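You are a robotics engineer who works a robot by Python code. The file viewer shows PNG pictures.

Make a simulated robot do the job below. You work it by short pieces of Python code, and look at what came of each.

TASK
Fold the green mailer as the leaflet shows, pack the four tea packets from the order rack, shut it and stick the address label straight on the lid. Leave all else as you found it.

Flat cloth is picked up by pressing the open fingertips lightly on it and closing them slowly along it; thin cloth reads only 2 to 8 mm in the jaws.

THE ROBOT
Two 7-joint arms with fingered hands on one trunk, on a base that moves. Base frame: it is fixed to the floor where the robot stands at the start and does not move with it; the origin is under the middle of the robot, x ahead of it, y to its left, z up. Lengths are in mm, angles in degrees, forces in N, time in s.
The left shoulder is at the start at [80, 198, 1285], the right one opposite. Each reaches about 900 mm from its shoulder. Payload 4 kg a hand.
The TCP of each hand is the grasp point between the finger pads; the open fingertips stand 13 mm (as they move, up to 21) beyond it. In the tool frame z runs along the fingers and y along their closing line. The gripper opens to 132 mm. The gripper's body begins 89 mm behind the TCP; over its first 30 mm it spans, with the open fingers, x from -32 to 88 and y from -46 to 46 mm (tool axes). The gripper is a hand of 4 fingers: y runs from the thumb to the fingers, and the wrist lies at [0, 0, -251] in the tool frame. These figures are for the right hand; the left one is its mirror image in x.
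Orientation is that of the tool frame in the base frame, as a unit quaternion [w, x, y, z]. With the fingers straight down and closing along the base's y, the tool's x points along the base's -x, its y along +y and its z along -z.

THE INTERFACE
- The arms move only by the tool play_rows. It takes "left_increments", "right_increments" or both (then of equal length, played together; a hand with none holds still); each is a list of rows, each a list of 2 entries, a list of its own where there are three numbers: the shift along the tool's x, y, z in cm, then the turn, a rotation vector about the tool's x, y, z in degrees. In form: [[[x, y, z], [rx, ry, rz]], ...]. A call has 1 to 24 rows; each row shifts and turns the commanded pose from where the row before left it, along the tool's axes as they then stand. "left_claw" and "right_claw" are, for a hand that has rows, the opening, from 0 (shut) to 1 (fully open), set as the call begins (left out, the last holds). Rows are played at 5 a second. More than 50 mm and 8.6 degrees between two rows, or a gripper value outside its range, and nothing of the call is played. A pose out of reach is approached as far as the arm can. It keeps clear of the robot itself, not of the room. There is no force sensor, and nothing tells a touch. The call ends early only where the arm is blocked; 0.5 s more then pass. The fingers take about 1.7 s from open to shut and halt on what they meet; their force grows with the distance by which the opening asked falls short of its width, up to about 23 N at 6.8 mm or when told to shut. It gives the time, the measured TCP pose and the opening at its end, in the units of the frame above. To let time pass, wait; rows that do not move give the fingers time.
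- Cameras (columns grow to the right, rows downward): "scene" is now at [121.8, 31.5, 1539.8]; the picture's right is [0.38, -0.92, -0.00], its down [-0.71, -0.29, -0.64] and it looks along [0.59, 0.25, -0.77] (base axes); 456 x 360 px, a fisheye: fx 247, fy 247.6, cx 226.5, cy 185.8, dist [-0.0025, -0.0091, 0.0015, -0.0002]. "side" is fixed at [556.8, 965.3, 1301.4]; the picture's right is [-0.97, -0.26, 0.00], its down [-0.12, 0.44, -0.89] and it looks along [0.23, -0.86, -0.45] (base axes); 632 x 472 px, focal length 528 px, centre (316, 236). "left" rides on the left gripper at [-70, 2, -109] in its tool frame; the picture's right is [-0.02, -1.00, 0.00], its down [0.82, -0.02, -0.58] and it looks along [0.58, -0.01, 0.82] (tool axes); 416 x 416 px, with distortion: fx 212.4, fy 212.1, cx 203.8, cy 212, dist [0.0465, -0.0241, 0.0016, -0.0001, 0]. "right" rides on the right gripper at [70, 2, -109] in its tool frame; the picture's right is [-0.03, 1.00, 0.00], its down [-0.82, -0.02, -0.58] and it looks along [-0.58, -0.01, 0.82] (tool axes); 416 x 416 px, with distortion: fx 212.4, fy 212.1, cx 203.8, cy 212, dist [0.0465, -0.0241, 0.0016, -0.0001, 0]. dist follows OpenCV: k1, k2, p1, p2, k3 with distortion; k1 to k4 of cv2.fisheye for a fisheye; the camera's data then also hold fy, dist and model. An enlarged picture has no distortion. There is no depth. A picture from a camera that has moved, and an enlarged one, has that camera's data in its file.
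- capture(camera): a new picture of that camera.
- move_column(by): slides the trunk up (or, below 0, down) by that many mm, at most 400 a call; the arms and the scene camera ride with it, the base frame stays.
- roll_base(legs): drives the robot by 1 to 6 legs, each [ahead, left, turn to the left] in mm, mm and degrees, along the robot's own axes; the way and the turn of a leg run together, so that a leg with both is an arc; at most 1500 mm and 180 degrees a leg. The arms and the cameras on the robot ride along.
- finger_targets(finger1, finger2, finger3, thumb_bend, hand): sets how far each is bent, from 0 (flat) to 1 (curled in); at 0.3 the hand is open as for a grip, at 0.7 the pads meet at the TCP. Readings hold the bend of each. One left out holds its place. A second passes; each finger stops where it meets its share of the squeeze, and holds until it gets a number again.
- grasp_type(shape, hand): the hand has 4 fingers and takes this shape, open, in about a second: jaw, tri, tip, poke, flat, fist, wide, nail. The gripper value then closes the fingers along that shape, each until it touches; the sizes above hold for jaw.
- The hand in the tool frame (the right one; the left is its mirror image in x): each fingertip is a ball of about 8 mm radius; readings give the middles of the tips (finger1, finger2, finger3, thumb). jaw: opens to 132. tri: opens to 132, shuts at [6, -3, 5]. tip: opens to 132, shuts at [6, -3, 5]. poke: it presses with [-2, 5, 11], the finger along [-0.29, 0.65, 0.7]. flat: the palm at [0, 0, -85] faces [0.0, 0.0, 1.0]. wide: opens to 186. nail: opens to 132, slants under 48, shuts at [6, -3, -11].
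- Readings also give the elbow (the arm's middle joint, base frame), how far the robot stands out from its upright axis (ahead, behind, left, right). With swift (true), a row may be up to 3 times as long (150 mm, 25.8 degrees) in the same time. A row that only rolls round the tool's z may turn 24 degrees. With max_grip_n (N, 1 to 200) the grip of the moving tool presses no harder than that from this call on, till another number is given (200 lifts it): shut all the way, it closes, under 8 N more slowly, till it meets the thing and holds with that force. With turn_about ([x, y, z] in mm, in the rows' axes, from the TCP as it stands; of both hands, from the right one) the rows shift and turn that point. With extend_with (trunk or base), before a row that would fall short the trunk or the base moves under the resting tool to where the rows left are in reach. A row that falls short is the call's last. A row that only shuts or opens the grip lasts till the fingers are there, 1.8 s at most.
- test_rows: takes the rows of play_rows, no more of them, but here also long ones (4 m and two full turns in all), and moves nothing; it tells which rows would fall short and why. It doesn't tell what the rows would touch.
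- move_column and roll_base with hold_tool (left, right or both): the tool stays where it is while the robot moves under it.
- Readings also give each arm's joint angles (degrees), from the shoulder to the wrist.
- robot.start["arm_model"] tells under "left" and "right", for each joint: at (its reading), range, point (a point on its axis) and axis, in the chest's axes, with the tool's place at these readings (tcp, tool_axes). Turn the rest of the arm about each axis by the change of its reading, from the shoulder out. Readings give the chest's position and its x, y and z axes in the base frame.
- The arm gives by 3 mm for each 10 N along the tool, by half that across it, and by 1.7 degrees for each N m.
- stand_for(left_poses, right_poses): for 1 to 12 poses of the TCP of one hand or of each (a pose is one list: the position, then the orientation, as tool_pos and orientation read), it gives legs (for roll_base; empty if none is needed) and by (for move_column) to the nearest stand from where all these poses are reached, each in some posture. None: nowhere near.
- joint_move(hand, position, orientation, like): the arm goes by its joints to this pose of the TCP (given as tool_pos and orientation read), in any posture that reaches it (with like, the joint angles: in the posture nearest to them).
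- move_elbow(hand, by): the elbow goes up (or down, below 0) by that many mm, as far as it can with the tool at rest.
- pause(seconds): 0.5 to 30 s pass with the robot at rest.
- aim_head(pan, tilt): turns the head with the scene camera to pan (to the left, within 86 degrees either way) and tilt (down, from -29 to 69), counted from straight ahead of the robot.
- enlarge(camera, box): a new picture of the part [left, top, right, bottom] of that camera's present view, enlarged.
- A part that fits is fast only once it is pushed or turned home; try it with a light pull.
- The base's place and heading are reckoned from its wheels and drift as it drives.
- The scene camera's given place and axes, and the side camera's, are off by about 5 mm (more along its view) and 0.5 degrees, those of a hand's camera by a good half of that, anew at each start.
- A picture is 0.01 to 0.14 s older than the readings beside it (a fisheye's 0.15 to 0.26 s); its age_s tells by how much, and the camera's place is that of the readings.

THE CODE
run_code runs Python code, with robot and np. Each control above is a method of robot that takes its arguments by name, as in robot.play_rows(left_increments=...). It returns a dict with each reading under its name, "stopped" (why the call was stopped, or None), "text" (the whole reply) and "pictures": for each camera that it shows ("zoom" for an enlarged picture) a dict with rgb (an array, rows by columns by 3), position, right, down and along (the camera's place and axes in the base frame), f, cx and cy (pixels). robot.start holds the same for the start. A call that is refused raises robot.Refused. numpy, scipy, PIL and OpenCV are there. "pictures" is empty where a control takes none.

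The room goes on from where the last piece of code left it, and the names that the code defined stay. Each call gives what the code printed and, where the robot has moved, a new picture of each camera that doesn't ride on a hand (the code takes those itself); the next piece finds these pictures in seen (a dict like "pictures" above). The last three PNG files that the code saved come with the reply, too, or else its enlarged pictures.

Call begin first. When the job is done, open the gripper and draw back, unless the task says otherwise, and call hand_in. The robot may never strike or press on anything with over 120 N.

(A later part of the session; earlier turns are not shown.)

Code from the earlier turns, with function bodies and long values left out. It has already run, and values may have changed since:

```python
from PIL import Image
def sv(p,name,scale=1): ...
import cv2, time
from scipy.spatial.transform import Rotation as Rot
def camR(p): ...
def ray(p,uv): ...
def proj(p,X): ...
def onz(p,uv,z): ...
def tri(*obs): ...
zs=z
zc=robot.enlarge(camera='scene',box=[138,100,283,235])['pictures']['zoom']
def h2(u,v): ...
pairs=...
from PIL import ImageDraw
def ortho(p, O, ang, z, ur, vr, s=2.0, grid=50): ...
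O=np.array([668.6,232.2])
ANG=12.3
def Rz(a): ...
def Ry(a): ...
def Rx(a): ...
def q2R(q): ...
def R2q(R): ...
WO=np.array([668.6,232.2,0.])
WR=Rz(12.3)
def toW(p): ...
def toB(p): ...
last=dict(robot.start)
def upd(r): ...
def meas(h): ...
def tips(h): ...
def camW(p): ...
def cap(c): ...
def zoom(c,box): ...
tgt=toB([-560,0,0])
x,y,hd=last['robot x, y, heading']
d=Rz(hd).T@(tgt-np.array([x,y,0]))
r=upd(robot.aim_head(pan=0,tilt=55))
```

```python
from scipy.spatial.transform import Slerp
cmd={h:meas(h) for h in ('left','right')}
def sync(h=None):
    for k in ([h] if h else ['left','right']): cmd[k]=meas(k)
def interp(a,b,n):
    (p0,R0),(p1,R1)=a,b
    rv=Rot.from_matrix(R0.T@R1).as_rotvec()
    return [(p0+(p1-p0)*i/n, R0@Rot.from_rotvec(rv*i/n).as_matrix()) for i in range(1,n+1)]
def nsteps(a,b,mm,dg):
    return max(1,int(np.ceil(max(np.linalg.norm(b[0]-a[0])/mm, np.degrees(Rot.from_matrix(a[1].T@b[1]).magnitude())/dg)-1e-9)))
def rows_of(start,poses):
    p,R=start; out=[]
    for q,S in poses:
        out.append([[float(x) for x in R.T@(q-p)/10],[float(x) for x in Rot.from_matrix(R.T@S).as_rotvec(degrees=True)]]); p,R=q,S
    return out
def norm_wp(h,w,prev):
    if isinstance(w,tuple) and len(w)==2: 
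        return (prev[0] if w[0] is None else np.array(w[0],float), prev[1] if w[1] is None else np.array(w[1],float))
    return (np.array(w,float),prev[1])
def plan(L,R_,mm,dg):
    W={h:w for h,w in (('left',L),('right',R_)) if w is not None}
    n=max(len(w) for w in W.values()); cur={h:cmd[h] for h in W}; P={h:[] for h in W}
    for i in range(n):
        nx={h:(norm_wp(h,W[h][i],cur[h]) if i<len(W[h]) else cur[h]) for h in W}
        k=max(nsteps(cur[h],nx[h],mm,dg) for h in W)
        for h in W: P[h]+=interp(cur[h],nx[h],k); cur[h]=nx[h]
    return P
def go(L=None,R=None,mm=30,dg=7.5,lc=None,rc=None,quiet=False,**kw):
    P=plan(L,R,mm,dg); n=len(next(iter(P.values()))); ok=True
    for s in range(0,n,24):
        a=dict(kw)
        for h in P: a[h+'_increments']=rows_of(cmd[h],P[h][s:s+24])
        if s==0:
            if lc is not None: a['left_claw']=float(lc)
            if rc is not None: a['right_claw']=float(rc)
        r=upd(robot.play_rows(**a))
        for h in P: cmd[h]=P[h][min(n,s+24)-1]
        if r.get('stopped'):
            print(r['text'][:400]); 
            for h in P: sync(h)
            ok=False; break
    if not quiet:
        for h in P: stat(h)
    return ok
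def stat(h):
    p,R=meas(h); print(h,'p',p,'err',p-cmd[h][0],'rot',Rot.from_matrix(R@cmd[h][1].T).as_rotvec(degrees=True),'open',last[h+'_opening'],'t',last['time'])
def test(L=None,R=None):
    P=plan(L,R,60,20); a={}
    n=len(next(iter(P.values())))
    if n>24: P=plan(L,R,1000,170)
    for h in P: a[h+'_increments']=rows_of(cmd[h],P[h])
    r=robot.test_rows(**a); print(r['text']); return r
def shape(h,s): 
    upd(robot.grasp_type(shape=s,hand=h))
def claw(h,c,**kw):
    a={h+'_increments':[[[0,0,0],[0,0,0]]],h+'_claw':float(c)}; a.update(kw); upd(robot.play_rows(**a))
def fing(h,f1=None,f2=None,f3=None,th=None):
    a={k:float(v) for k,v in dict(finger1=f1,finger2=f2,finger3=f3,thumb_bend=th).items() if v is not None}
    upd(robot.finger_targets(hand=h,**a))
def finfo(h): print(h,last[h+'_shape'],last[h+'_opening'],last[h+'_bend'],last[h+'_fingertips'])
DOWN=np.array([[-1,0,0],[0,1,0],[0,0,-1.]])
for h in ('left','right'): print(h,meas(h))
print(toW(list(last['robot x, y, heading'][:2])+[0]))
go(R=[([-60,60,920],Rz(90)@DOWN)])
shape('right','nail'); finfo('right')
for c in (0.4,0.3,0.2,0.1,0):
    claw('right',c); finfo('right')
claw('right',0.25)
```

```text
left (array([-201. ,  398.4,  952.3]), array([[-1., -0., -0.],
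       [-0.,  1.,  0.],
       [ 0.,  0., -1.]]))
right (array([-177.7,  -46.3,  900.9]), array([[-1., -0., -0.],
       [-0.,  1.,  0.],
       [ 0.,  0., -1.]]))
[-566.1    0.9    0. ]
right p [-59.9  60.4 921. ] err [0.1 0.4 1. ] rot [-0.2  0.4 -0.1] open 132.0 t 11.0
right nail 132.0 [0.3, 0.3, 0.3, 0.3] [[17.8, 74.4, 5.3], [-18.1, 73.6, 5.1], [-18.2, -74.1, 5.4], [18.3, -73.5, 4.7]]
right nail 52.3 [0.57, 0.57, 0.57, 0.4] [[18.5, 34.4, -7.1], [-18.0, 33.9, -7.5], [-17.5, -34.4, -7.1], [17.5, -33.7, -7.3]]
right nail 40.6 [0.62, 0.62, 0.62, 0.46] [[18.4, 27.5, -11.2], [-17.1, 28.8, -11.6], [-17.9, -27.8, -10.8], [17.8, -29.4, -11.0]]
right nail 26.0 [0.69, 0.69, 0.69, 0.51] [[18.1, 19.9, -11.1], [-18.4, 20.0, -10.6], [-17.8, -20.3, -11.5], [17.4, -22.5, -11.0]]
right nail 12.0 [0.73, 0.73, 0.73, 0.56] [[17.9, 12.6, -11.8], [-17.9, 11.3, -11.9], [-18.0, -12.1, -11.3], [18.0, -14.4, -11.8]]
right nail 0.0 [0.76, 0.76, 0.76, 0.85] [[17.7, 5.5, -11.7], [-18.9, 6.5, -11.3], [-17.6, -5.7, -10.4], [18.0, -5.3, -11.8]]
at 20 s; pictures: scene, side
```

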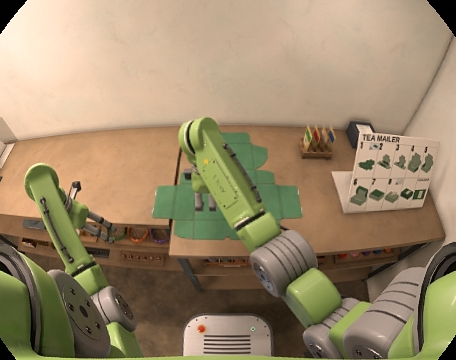

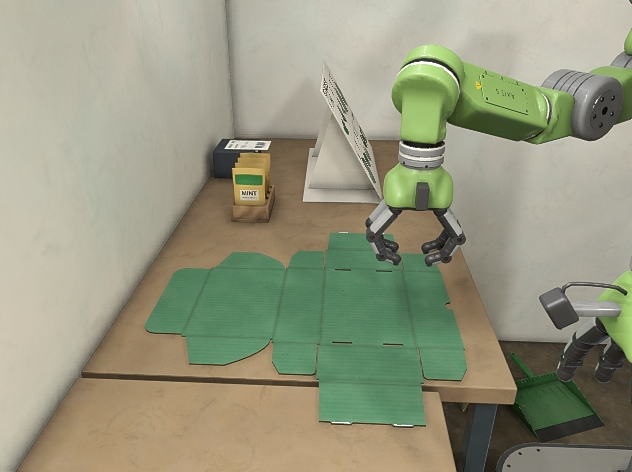

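```python
def tile(ims,name,cols=3):
    ims=[Image.fromarray(i['rgb']) if isinstance(i,dict) else i for i in ims]
    w=max(i.width for i in ims);hh=max(i.height for i in ims); rows=(len(ims)+cols-1)//cols
    T=Image.new('RGB',(w*min(cols,len(ims)),hh*rows))
    for k,i in enumerate(ims): T.paste(i,((k%cols)*w,(k//cols)*hh))
    T.save(name)
B=[340,160,500,290]
ims=[zoom('side',B)]; finfo('right')
sv(zoom('side',[360,215,470,280]),'b.png',2)
shape('right','poke'); finfo('right'); ims.append(zoom('side',B))
shape('right','flat'); finfo('right'); ims.append(zoom('side',B))
shape('right','fist'); finfo('right'); ims.append(zoom('side',B))
shape('right','jaw'); finfo('right'); ims.append(zoom('side',B))
claw('right',0); finfo('right'); ims.append(zoom('side',B))
tile(ims,'a.png')
```

```text
right nail 31.5 [0.65, 0.65, 0.65, 0.49] [[17.9, 24.5, -10.8], [-18.5, 24.1, -11.6], [-17.6, -24.2, -11.1], [17.1, -24.8, -11.5]]
right poke 0.2 [0.8, 0.81, 0.81, 0.32] [[18.4, 9.5, -30.8], [-18.3, 10.8, -31.4], [-19.0, -10.6, -30.6], [1.1, 1.9, 5.4]]
right flat 0.2 [0.58, 0.64, 0.63, 0.3] [[17.9, 21.2, 14.4], [-17.8, 9.1, 13.5], [-18.4, -11.0, 14.2], [8.6, 25.4, -0.4]]
right fist 0.2 [0.85, 0.72, 0.69, 0.88] [[18.1, -23.1, -11.3], [-18.0, 1.0, 5.7], [-18.0, -7.3, 9.6], [8.9, 11.9, -7.9]]
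right jaw 127.6 [0.41, 0.36, 0.37, 0.32] [[19.1, 53.1, 10.9], [-18.0, 63.6, 8.8], [-17.9, -61.7, 8.6], [17.3, -66.3, 9.6]]
right jaw 30.3 [0.72, 0.7, 0.7, 0.5] [[17.5, 4.0, 5.4], [-17.4, 6.7, 6.2], [-17.6, -7.2, 6.2], [17.9, -41.8, 5.2]]
at 30 s; pictures: scene, side, b.png, a.png
```

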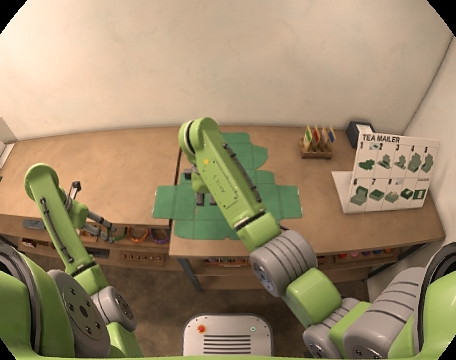

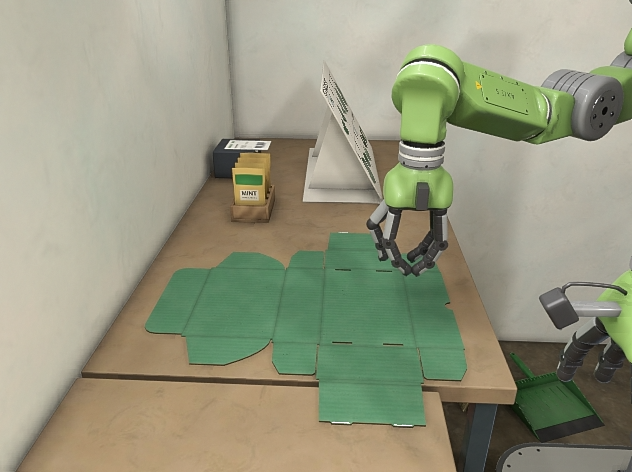

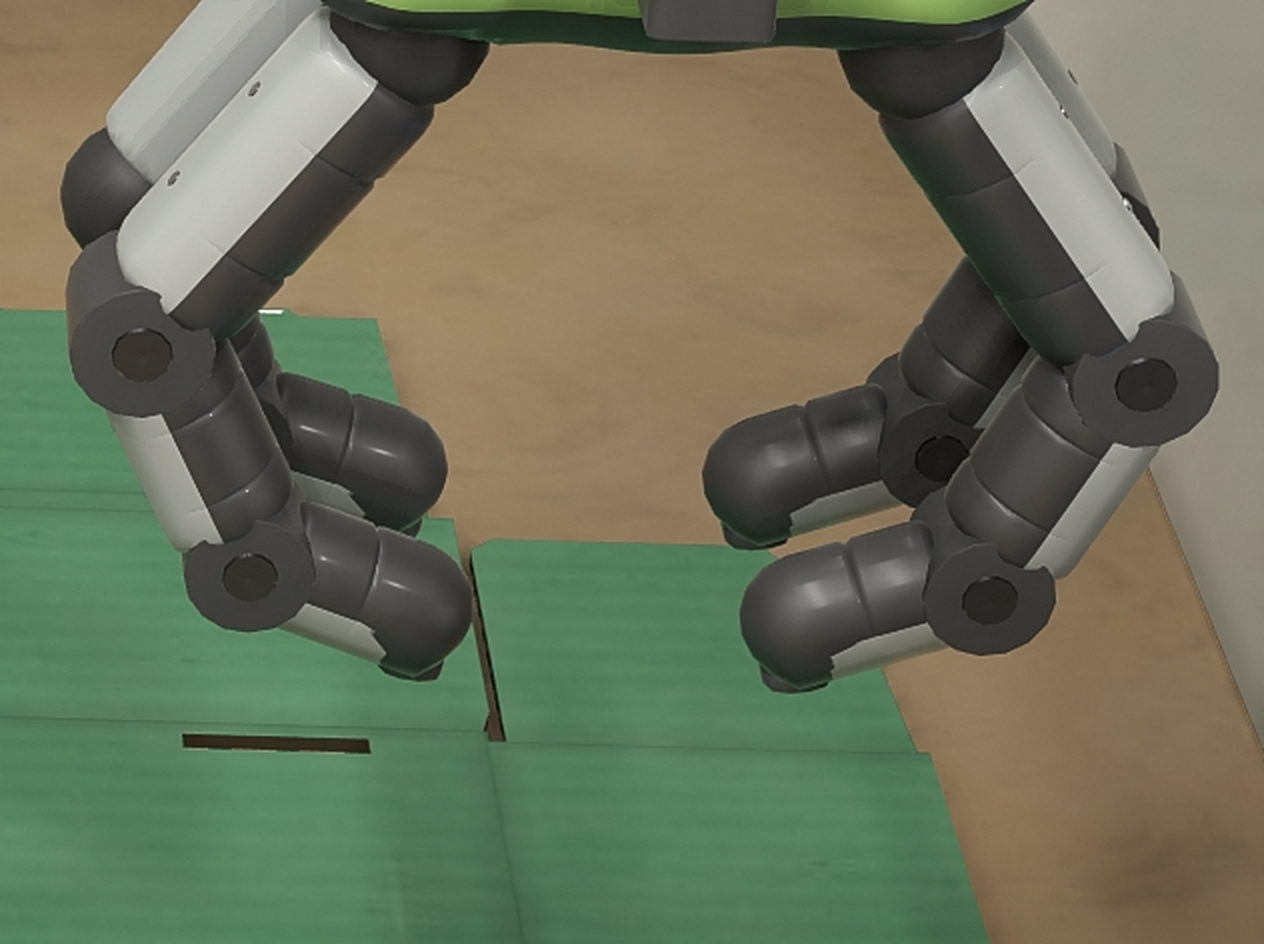

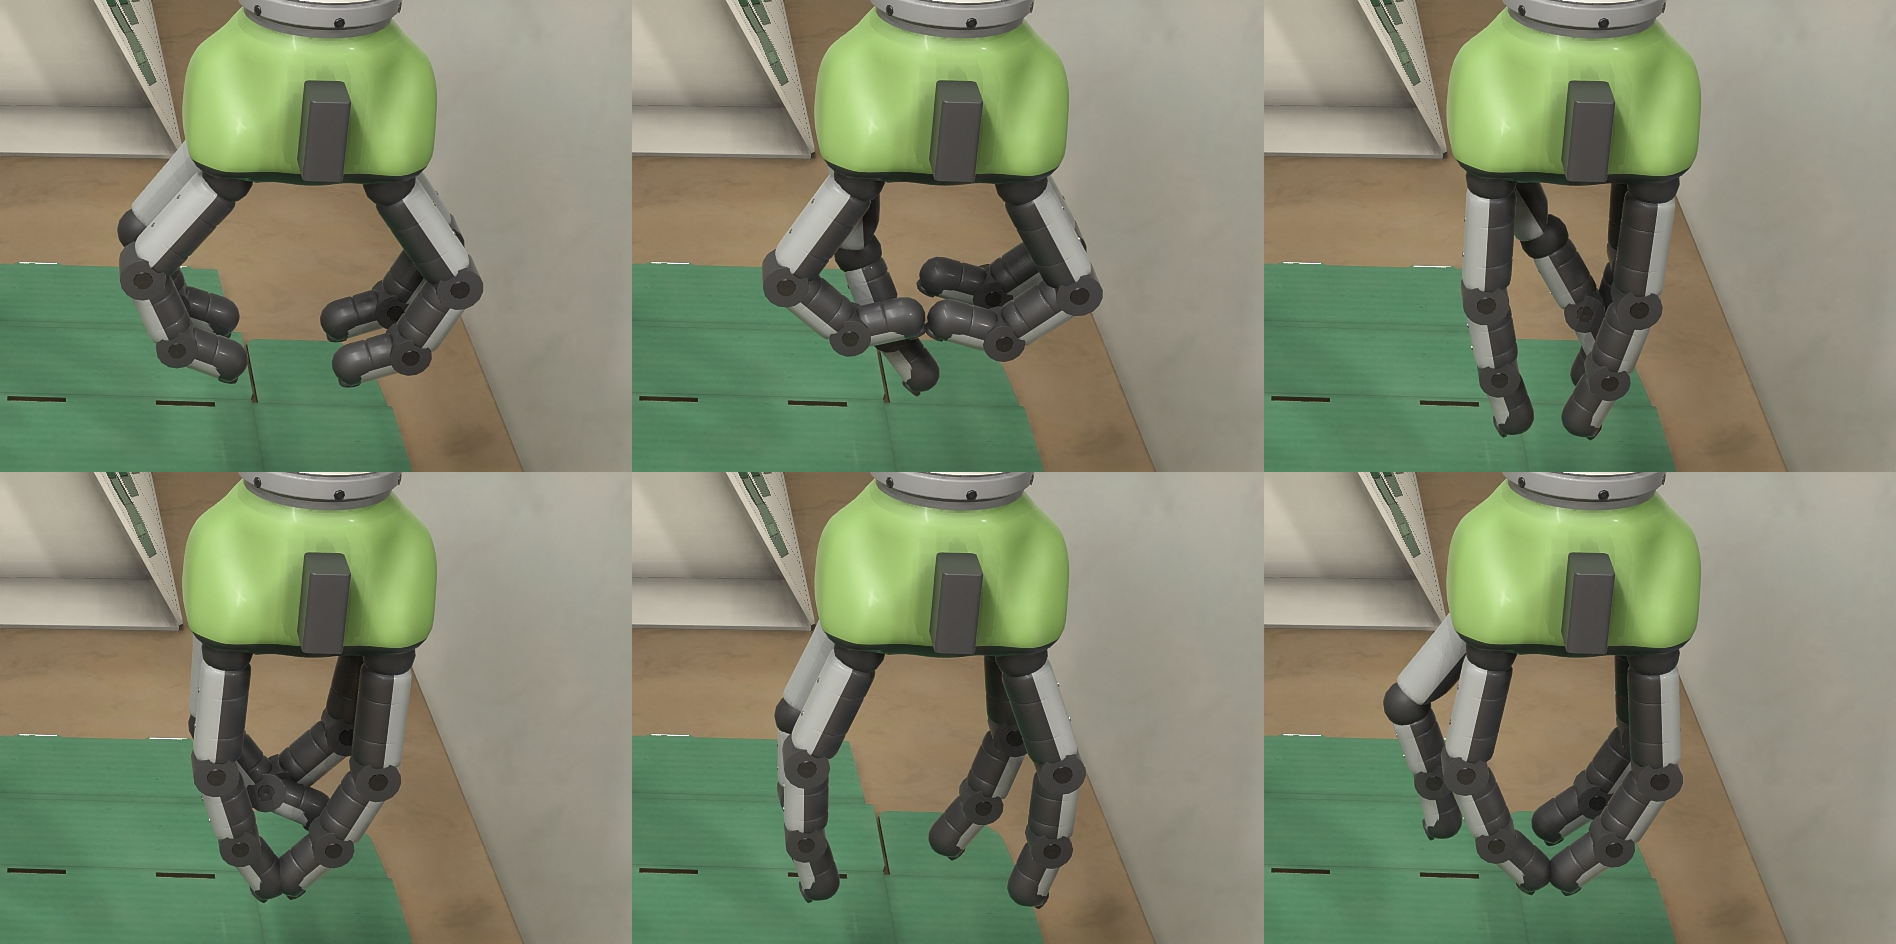

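```python
def wait(s=1): upd(robot.pause(seconds=s))
wait(1.5); finfo('right'); ims=[zoom('side',B)]
B2=[320,160,520,310]
for b in (0.5,0.3,0.15,0.0):
    fing('right',b,b,b,b); wait(1); finfo('right'); ims.append(zoom('side',B2))
fing('right',1,1,0,0); wait(2); finfo('right'); ims.append(zoom('side',B2))
tile(ims,'a.png')
ims=[]
for s in ('jaw','flat','jaw','poke','jaw','tip'):
    shape('right',s); wait(1.5); 
    if s=='tip': claw('right',0); wait(1)
    finfo('right')
    if s!='jaw': ims.append(zoom('side',B))
tile(ims,'b.png')
```

```text
right jaw 0.0 [0.72, 0.71, 0.71, 0.7] [[17.7, 3.6, 4.0], [-17.3, 5.0, 4.4], [-17.6, -4.9, 5.0], [17.6, -5.3, 4.7]]
right fingers 66.8 [0.5, 0.5, 0.5, 0.5] [[17.6, 40.5, 4.1], [-17.5, 41.0, 4.0], [-17.9, -40.6, 5.6], [18.6, -40.5, 4.8]]
right fingers 133.0 [0.3, 0.3, 0.3, 0.31] [[17.2, 73.2, 4.8], [-18.4, 73.7, 4.2], [-18.2, -74.2, 6.3], [18.2, -74.0, 4.8]]
right fingers 163.8 [0.15, 0.14, 0.15, 0.1] [[17.5, 89.8, -3.2], [-18.2, 89.8, -2.4], [-18.4, -90.9, -2.4], [19.0, -89.2, -3.0]]
right fingers 186.5 [0.0, 0.0, 0.0, 0.01] [[17.6, 103.4, -12.6], [-17.8, 103.5, -12.5], [-17.6, -104.4, -13.1], [18.0, -98.2, -10.0]]
right fingers 71.0 [0.84, 0.84, 0.0, 0.2] [[17.5, -18.1, -12.2], [-17.1, -18.2, -11.1], [-17.6, -104.4, -13.1], [17.7, -103.5, -14.0]]
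right jaw 131.0 [0.3, 0.3, 0.3, 0.3] [[18.6, 74.1, 5.4], [-18.2, 73.8, 5.5], [-18.7, -74.5, 5.1], [17.6, -74.2, 5.4]]
right flat 0.0 [0.51, 0.64, 0.64, 0.3] [[18.1, 31.9, 16.9], [-17.8, 8.8, 14.2], [-18.1, -9.5, 14.0], [17.0, 21.2, 3.5]]
right jaw 131.3 [0.3, 0.3, 0.3, 0.3] [[17.8, 74.1, 4.7], [-18.6, 74.0, 4.9], [-18.5, -74.6, 5.7], [17.7, -74.0, 4.2]]
right poke 0.1 [0.81, 0.81, 0.81, 0.3] [[18.0, 10.9, -33.2], [-17.7, 10.7, -33.0], [-17.9, -11.0, -33.0], [-0.1, 0.9, 4.3]]
right jaw 131.4 [0.3, 0.3, 0.3, 0.3] [[17.7, 73.9, 4.7], [-18.2, 74.5, 5.3], [-18.0, -72.7, 4.7], [18.0, -74.4, 5.0]]
right tip 0.1 [0.71, 0.71, 0.71, 0.7] [[18.4, 6.0, 5.3], [-17.7, 5.2, 4.2], [-18.1, -4.7, 5.1], [18.4, -3.1, 4.2]]
at 65 s; pictures: scene, side, a.png, b.png
```

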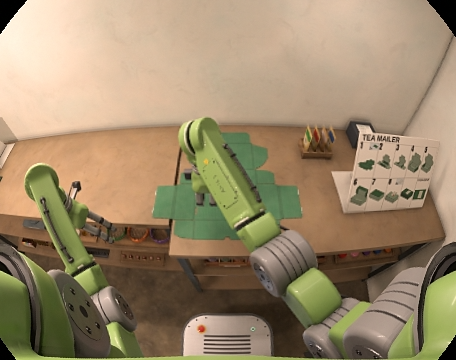

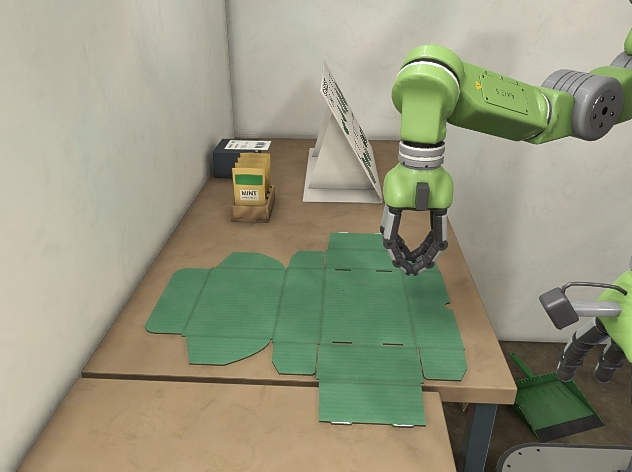

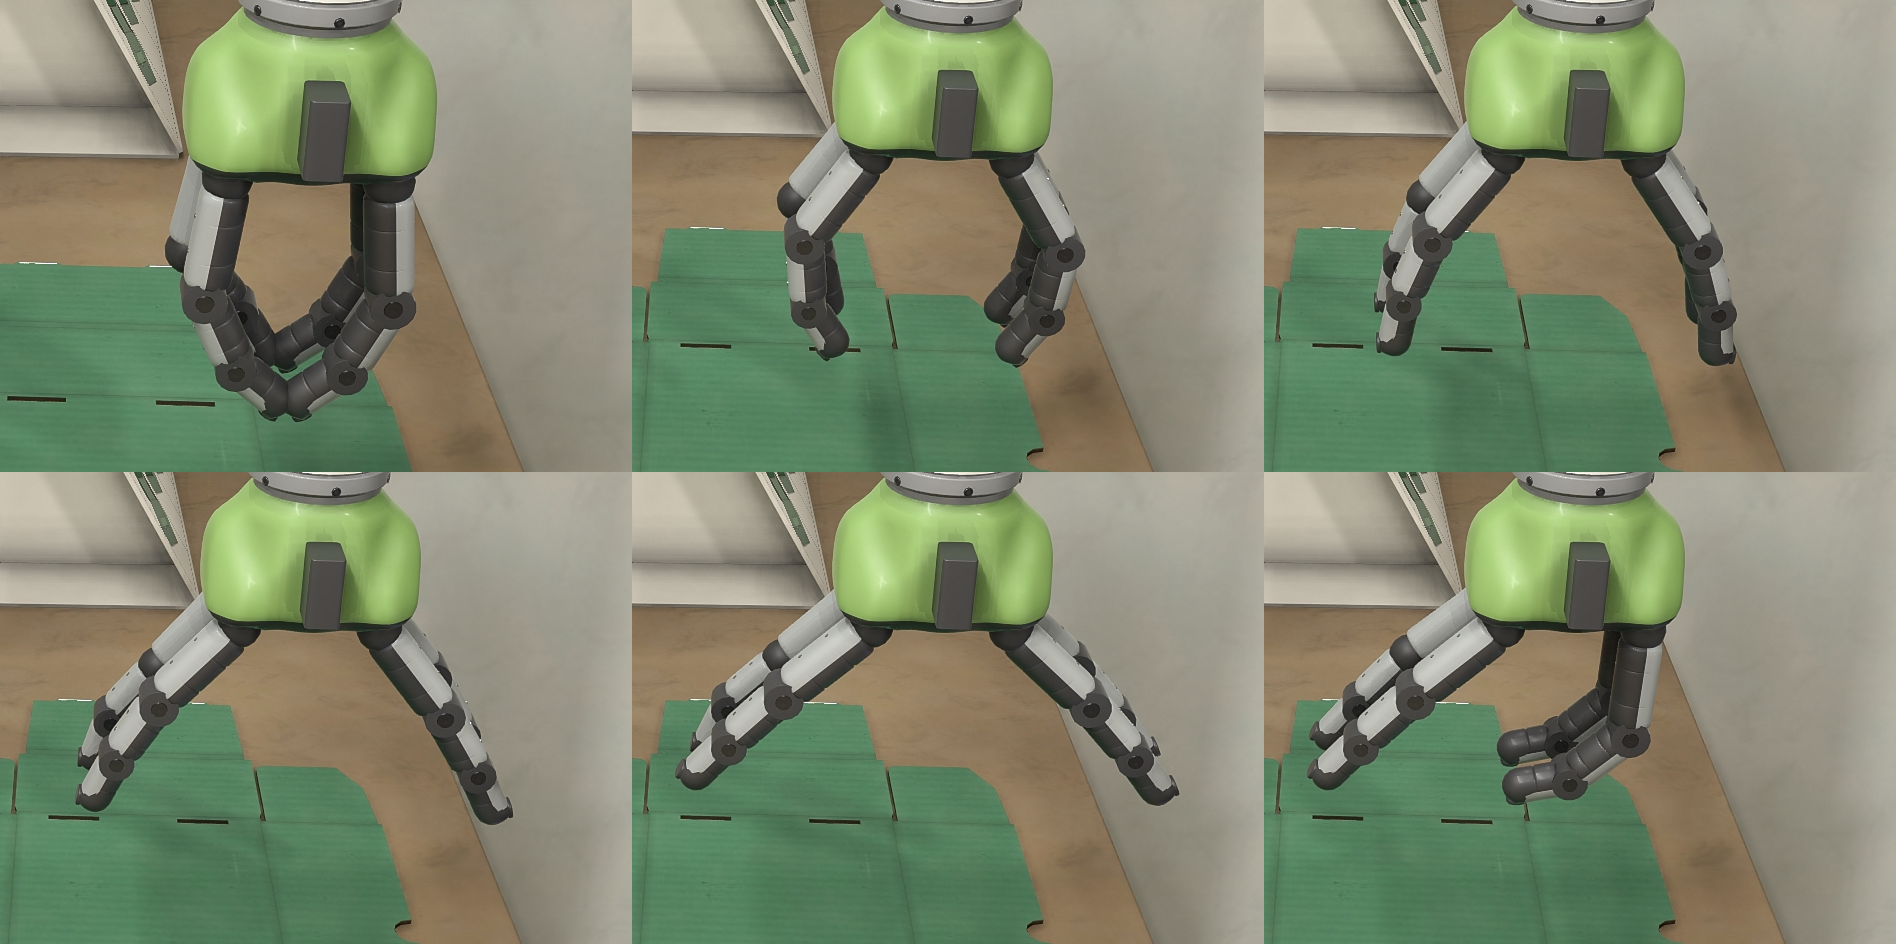

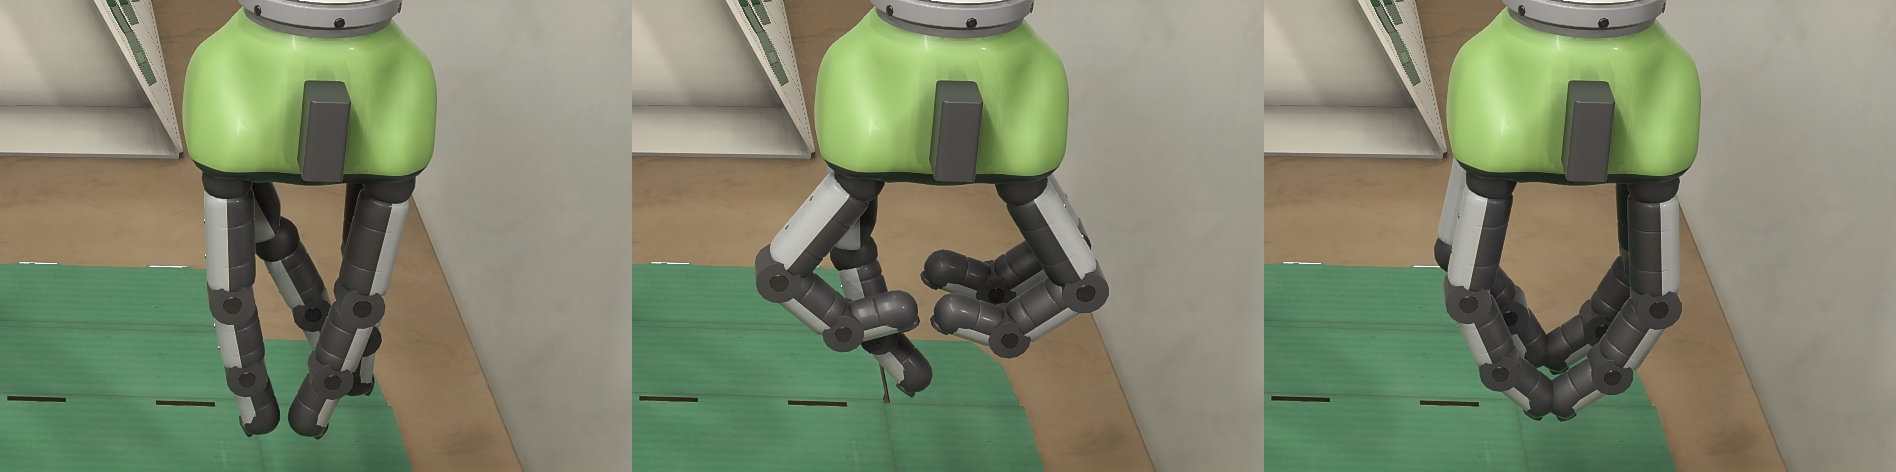

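```python
def rot_about(pt,ax,ang):
    T=np.eye(4); R=Rot.from_rotvec(np.array(ax,float)*ang,degrees=True).as_matrix(); T[:3,:3]=R; T[:3,3]=np.array(pt)-R@np.array(pt); return T
def panels(a):
    g=lambda k:a.get(k,0.); P={}; I=np.eye(4); zh=-1.3
    def add(n,pts,T): 
        pts=np.array([[x,y,0,1] for x,y in pts],float); P[n]=(pts@T.T)[:,:3]
    add('base',[(-72,-113),(72,-113),(72,113),(-72,113)],I)
    for s in(1,-1):
        for c in(-38,38): add(f'slot{s}{c}',[(c-15,s*105),(c+15,s*105),(c+15,s*109.5),(c-15,s*109.5)],I)
    TF=rot_about([-72,0,zh],[0,1,0],g('F')); add('F',[(-72,-111),(-142.5,-111),(-142.5,-11),(-132,0),(-142.5,11),(-142.5,111),(-72,111)],TF)
    TB=rot_about([72,0,zh],[0,-1,0],g('B')); add('B',[(72,-111),(142,-111),(142,111),(72,111)],TB)
    TL=TB@rot_about([142,0,zh],[0,-1,0],g('lid')); add('lid',[(142,-102.5),(282,-102.5),(282,102.5),(142,102.5)],TL)
    add('tuck',[(282,-98),(328,-98),(341,-92),(347,-78),(347,78),(341,92),(328,98),(282,98)],TL@rot_about([282,0,zh],[0,-1,0],g('tuck')))
    for s,n in((1,'L'),(-1,'R')):
        add('eF'+n,[(-75,s*111),(-75,s*174),(-79,s*178),(-126,s*178),(-138,s*153),(-141,s*111)],TF@rot_about([0,s*111,zh],[s,0,0],g('eF'+n)))
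        add('eB'+n,[(75,s*111),(75,s*174),(79,s*178),(124,s*178),(137,s*153),(140,s*111)],TB@rot_about([0,s*111,zh],[s,0,0],g('eB'+n)))
        add('d'+n,[(145,s*102.5),(147,s*116),(158,s*132),(180,s*151),(204,s*164),(254,s*164),(275,s*102.5)],TL@rot_about([0,s*102.5,zh],[s,0,0],g('d'+n)))
        TS=rot_about([0,s*113,zh],[s,0,0],g('S'+n)); add('S'+n,[(-73,s*113),(-73,s*185),(73,s*185),(73,s*113)],TS)
        T2=TS@rot_about([0,s*185,zh],[s,0,0],g('I'+n)/2); T3=T2@rot_about([0,s*191,zh],[s,0,0],g('I'+n)/2)
        add('I'+n,[(-69,s*191),(-65.5,s*261),(-52,s*261),(-50,s*264.5),(-26,s*264.5),(-24,s*261),(24,s*261),(26,s*264.5),(50,s*264.5),(52,s*261),(65.5,s*261),(69,s*191)],T3)
    return P
box=dict(u=0.,v=0.,z=799.5,yaw=0.); ang={}
def bW(p,b=None):
    b=b or box; return np.array(p,float)@Rz(b['yaw']).T+np.array([b['u'],b['v'],b['z']])
def Wb(p,b=None):
    b=b or box; return (np.array(p,float)-np.array([b['u'],b['v'],b['z']]))@Rz(b['yaw'])
def overlay(p,a=None,s=2,only=None,b=None,pts=None):
    im=Image.fromarray(p['rgb']).resize((int(p['rgb'].shape[1]*s),int(p['rgb'].shape[0]*s)),Image.LANCZOS); d=ImageDraw.Draw(im)
    for n,P in panels(ang if a is None else a).items():
        if only is not None and n not in only: continue
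        P=bW(P,b); P=np.vstack([P,P[:1]]); Q=np.vstack([np.linspace(P[i],P[i+1],8) for i in range(len(P)-1)])
        c=(Q-p['position'])@camR(p); okk=(c[:,2]>10)&(np.hypot(c[:,0],c[:,1])<1.6*c[:,2]) if p.get('model')!='fisheye' else c[:,2]>10
        uv=(proj(p,Q)+0.5)*s-0.5
        for i in range(len(Q)-1):
            if okk[i] and okk[i+1]: d.line([tuple(uv[i]),tuple(uv[i+1])],fill=(255,0,255))
    if pts is not None:
        for x,y in (proj(p,pts)+0.5)*s-0.5: d.ellipse([x-3,y-3,x+3,y+3],outline=(255,0,0))
    return im
shape('right','wide')
go(R=[([-60,0,1000],DOWN)]); wait(0.5)
h1=zoom('right',[0,0,416,416]); overlay(h1).save('a.png')
go(R=[([-60,-100,930],DOWN)]); wait(0.5)
h2_=zoom('right',[0,0,416,416]); overlay(h2_).save('b.png')
go(R=[([-150,-350,950],DOWN)]); wait(0.5)
sc=zoom('scene',[145,110,310,250]); overlay(sc).save('c.png')
```

```text
right p [ -62.1   -2.7 1000.1] err [-2.1 -2.7  0.1] rot [ 0.2 -0.3 -0.2] open 185.1 t 69.3
right p [ -61.8 -100.8  929.2] err [-1.8 -0.8 -0.8] rot [ 0.1 -0.2  0.1] open 185.1 t 71.9
right p [-152.  -351.3  950.8] err [-2.  -1.3  0.8] rot [-0.2  0.   0.1] open 185.2 t 75.3
at 76 s; pictures: scene, side, a.png, b.png, c.png
```

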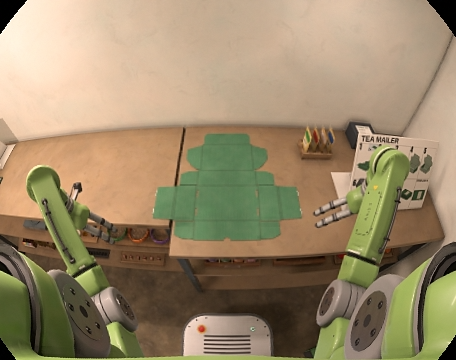

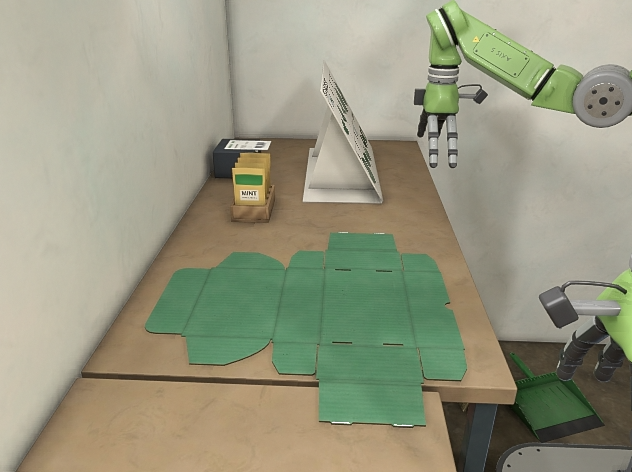

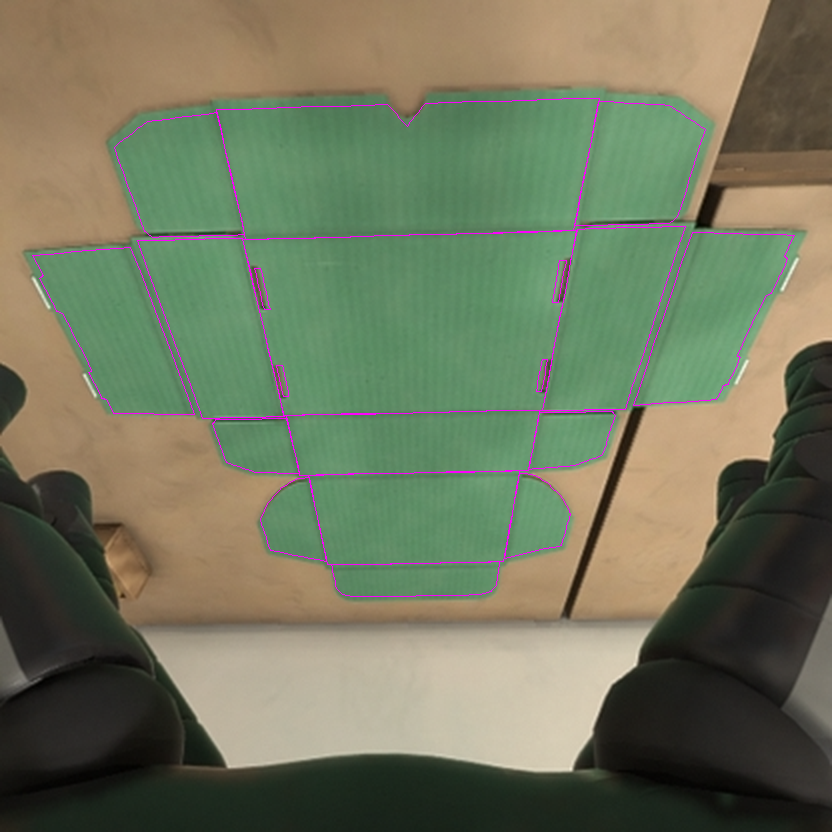

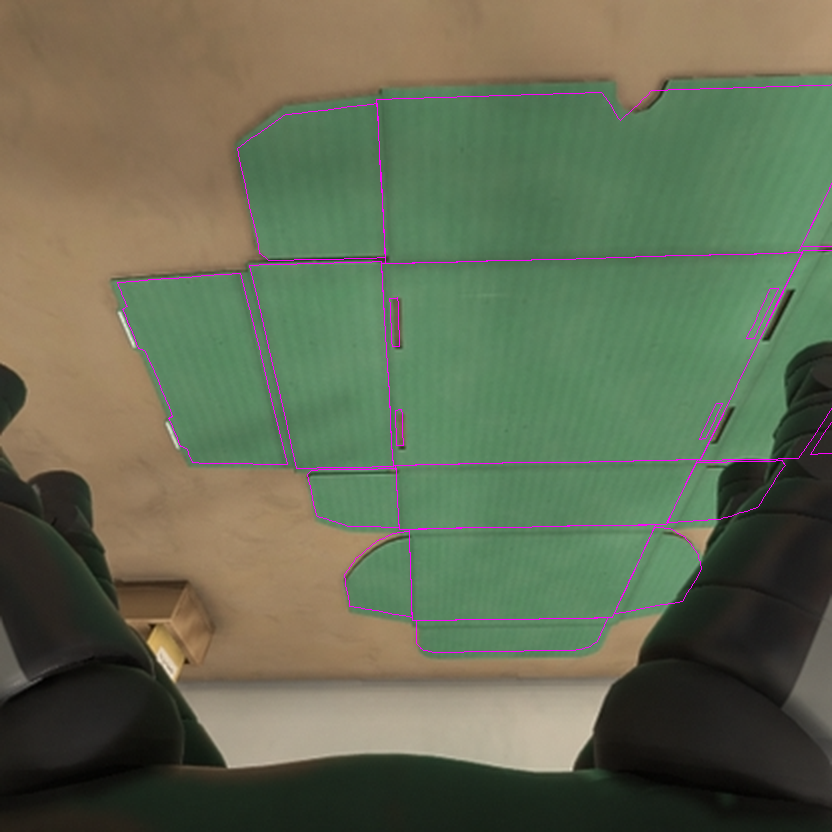

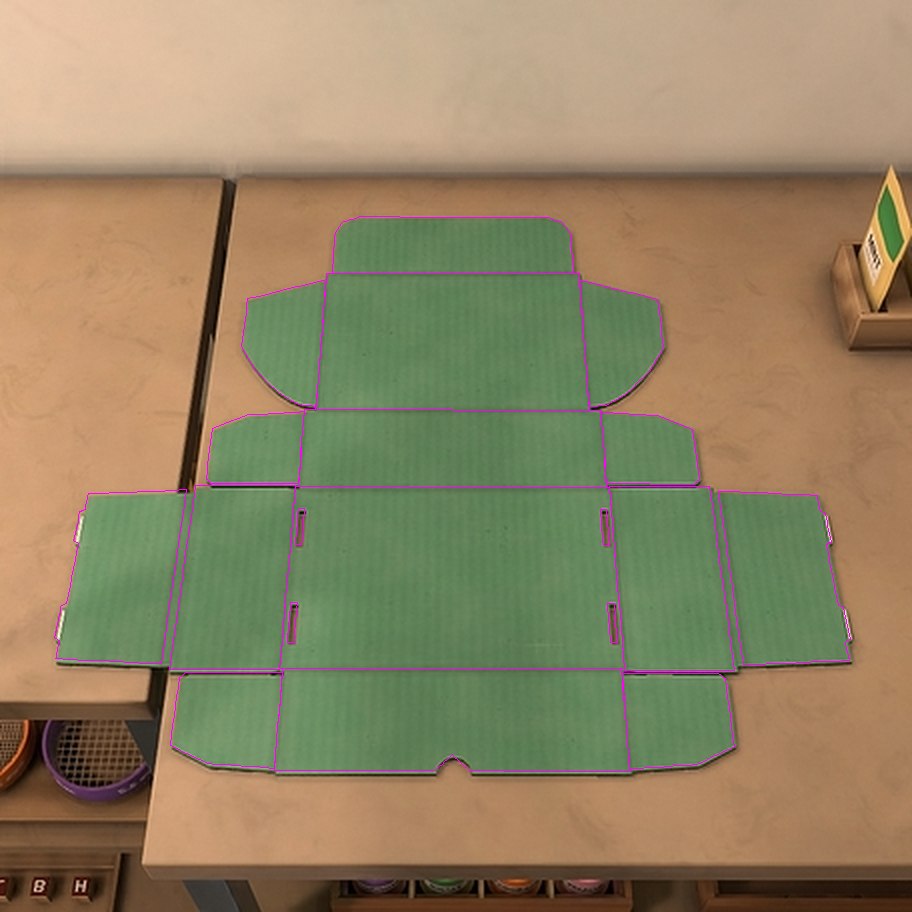

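```python
prs={'slotRF':((260,288),(397,323),(613,623)),'slotRB':((280,381),(401,429),(605,527)),'slotLF':((563,280),(778,314),(293,623)),'slotLB':((546,375),(722,424),(301,527)),
'frontR':((214,100),(380,89),(631,772)),'IRF':((24,252),(110,279),(852,660)),'IRB':((106,413),(189,466),(818,495)),'earR':((106,143),(236,146),(737,746))}
for k,(a,b,c) in prs.items():
    print(k,tri((h1,h2(*a)),(h2_,h2(*b))),tri((h1,h2(*a)),(h2_,h2(*b)),(sc,h2(*c))))
for i in range(3):
    upd(robot.play_rows(right_increments=[[[0,0,0],[0,0,0]]])); stat('right')
print(last['chest position'])
```

```text
slotRF (array([ -41.9, -105.6,  808.7]), [0.1, 0.1]) (array([ -41.4, -106.2,  806.7]), [0.1, 0.7, 0.7])
slotRB (array([  31.6, -105.8,  809.9]), [0.2, 0.2]) (array([  31.6, -105.9,  809.8]), [0.2, 0.2, 0.1])
slotLF (array([-43. , 105.4, 811.8]), [0.1, 0.1]) (array([-43.4, 105.5, 811. ]), [0.5, 0.8, 1.3])
slotLB (array([ 32.5, 106.9, 809.5]), [0.5, 0.5]) (array([ 31. , 105.4, 811.3]), [0.8, 0.7, 0.9])
frontR (array([-146.3, -109.2,  804.4]), [0.5, 0.5]) (array([-146.1, -109.4,  806.2]), [1.0, 0.5, 1.2])
IRF (array([ -70. , -257.6,  809. ]), [0.1, 0.1]) (array([ -69. , -260.3,  805.9]), [0.2, 0.6, 0.6])
IRB (array([  53.7, -252.2,  817.3]), [0.1, 0.1]) (array([  58. , -257.1,  811.3]), [0.5, 1.1, 0.6])
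earR (array([-127.8, -173.4,  814.5]), [0.6, 0.6]) (array([-127.7, -177.9,  805.3]), [0.9, 1.5, 0.7])
right p [-151.9 -351.2  950.8] err [-1.9 -1.2  0.8] rot [-0.2  0.   0.1] open 185.2 t 76.1
right p [-151.9 -351.2  950.8] err [-1.9 -1.2  0.8] rot [-0.2  0.   0.1] open 185.2 t 76.4
right p [-151.9 -351.2  950.8] err [-1.9 -1.2  0.8] rot [-0.2  0.   0.1] open 185.2 t 76.7
[130.8, 115.5, 1306.6]
at 77 s; pictures: scene, side
```

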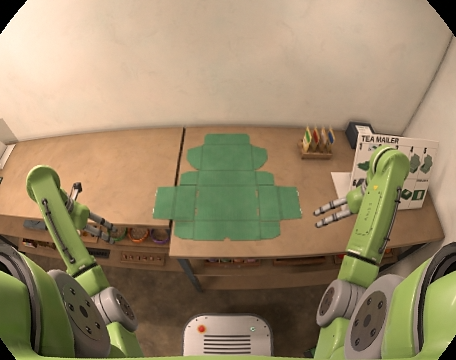

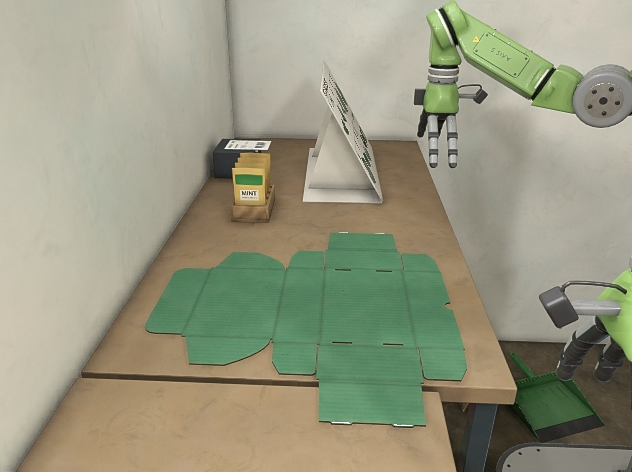

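```python
sync()
shape('right','jaw')
go(R=[([-100,-60,950],DOWN),([0,-20,850],DOWN)],rc=0.8); wait(1); stat('right'); finfo('right')
z0=meas('right')[0][2]
for zc_ in np.arange(832,806,-2.):
    go(R=[[0,-20,zc_]],quiet=True); p,_=meas('right'); T=tips('right')
    print(zc_,p,p[2]-zc_,T[:,2],last['right_opening'])
    if p[2]-zc_-(z0-850)>2.5: break
sv(zoom('side',[300,220,460,340]),'a.png',2)
```

```text
right p [ -0.6 -18.  849.9] err [-0.6  2.  -0.1] rot [ 0.   0.1 -0.2] open 104.5 t 81.3
right p [  0.4 -18.  850. ] err [0.4 2.  0. ] rot [ 0.2 -0.1 -0.4] open 104.5 t 82.3
right jaw 104.5 [0.38, 0.38, 0.38, 0.39] [[17.9, 61.9, 5.0], [-18.9, 59.7, 4.8], [-17.8, -61.1, 5.3], [17.8, -60.8, 5.6]]
832.0 [  0.6 -20.8 832.3] 0.2999999999999545 [827.5 827.8 826.8 826.4] 104.5
830.0 [  0.6 -19.6 830.9] 0.8999999999999773 [826.1 826.4 825.4 825. ] 104.5
828.0 [  0.7 -20.  829.5] 1.5 [824.6 824.8 824.1 823.8] 104.5
826.0 [  0.3 -20.2 827.3] 1.2999999999999545 [822.4 822.6 821.9 821.6] 104.5
824.0 [  0.2 -21.6 823.9] -0.10000000000002274 [819.  819.2 818.5 818.2] 104.5
822.0 [  0.8 -21.2 821.2] -0.7999999999999545 [816.3 816.5 815.8 815.5] 104.5
820.0 [ -0.3 -20.  820.8] 0.7999999999999545 [816.  816.3 815.3 814.9] 104.5
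818.0 [ -1.1 -20.6 817.3] -0.7000000000000455 [812.4 812.6 811.9 811.6] 104.5
816.0 [ -0.1 -21.  815.7] -0.2999999999999545 [810.8 811.  810.3 810. ] 104.5
814.0 [ -0.  -20.7 815.4] 1.3999999999999773 [810.4 810.8 810.1 809.6] 104.4
812.0 [  0.2 -20.6 815.3] 3.2999999999999545 [810.3 810.9 810.  809.5] 105.3
at 90 s; pictures: scene, side, a.png
```

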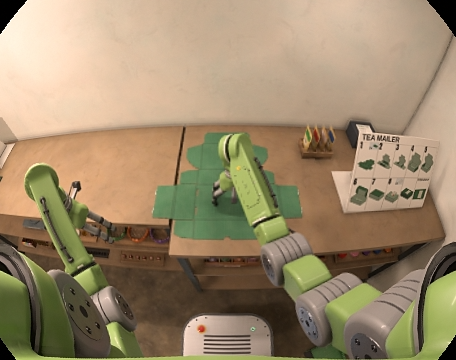

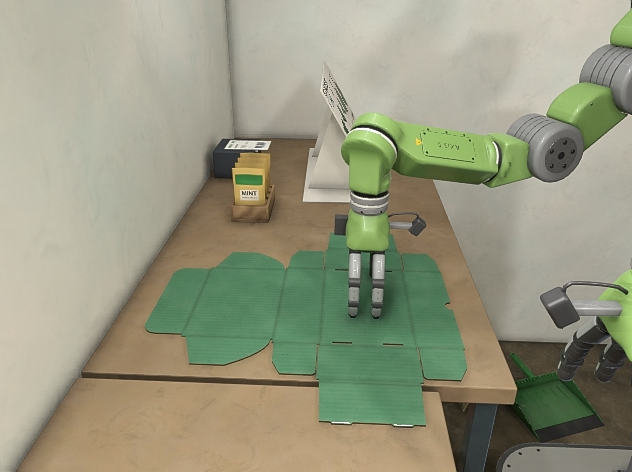

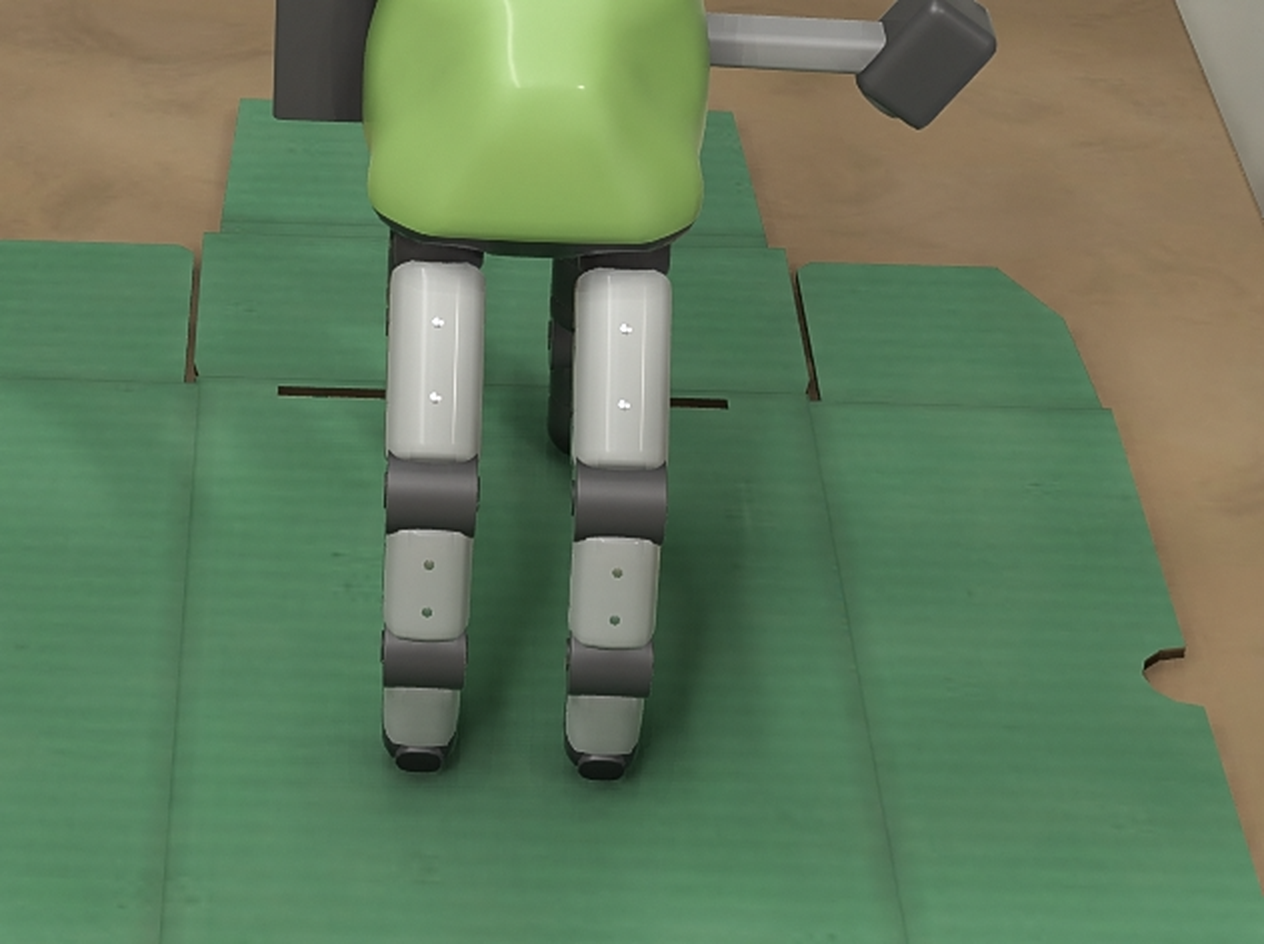

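```python
box['z']=802.5
LD=Rz(180)@DOWN
def view(h):
    wait(0.5); p=zoom(h,[0,0,416,416]); p['hand']=h; p['tool']=meas(h); return p
V=[]
go(R=[[0,-20,900]],quiet=True); shape('right','wide')
for pos,R_ in [([-40,0,980],DOWN),([-40,-60,900],Rz(35)@DOWN),([0,-60,950],Rz(85)@DOWN),([-20,40,930],Rz(-50)@DOWN),([-100,0,900],Ry(-25)@DOWN)]:
    go(R=[(pos,R_)],quiet=True); V.append(view('right')); print(last['right_joint angles'])
go(R=[([-150,-330,950],DOWN)])
shape('left','wide')
go(L=[([-180,380,960],Rz(-90)@DOWN),([-150,300,960],LD)]); print(last['left_joint angles'])
```

```text
[-24.3, 6.2, 62.8, 50.3, 103.6, 166.1, 38.5]
[-17.2, 0.5, 52.2, 60.1, 120.8, 146.9, 13.3]
[-15.9, 8.1, 62.9, 41.1, 121.7, 145.6, -37.1]
[-27.4, 24.3, 25.5, 67.8, 109.2, 160.0, 96.8]
[-36.2, -9.8, 26.1, 106.7, 119.9, 126.9, 75.8]
right p [-151.1 -329.7  950.2] err [-1.1  0.3  0.2] rot [ 0.3 -0.   0.2] open 186.0 t 108.1
left p [-150.4  301.1  960.5] err [-0.4  1.1  0.5] rot [-0.2 -0.3 -0.2] open 185.2 t 115.6
[17.7, -37.3, 88.7, 67.8, 75.8, -165.2, -32.4]
at 116 s; pictures: scene, side, 122_zoom.png, 125_zoom.png, 128_zoom.png
```

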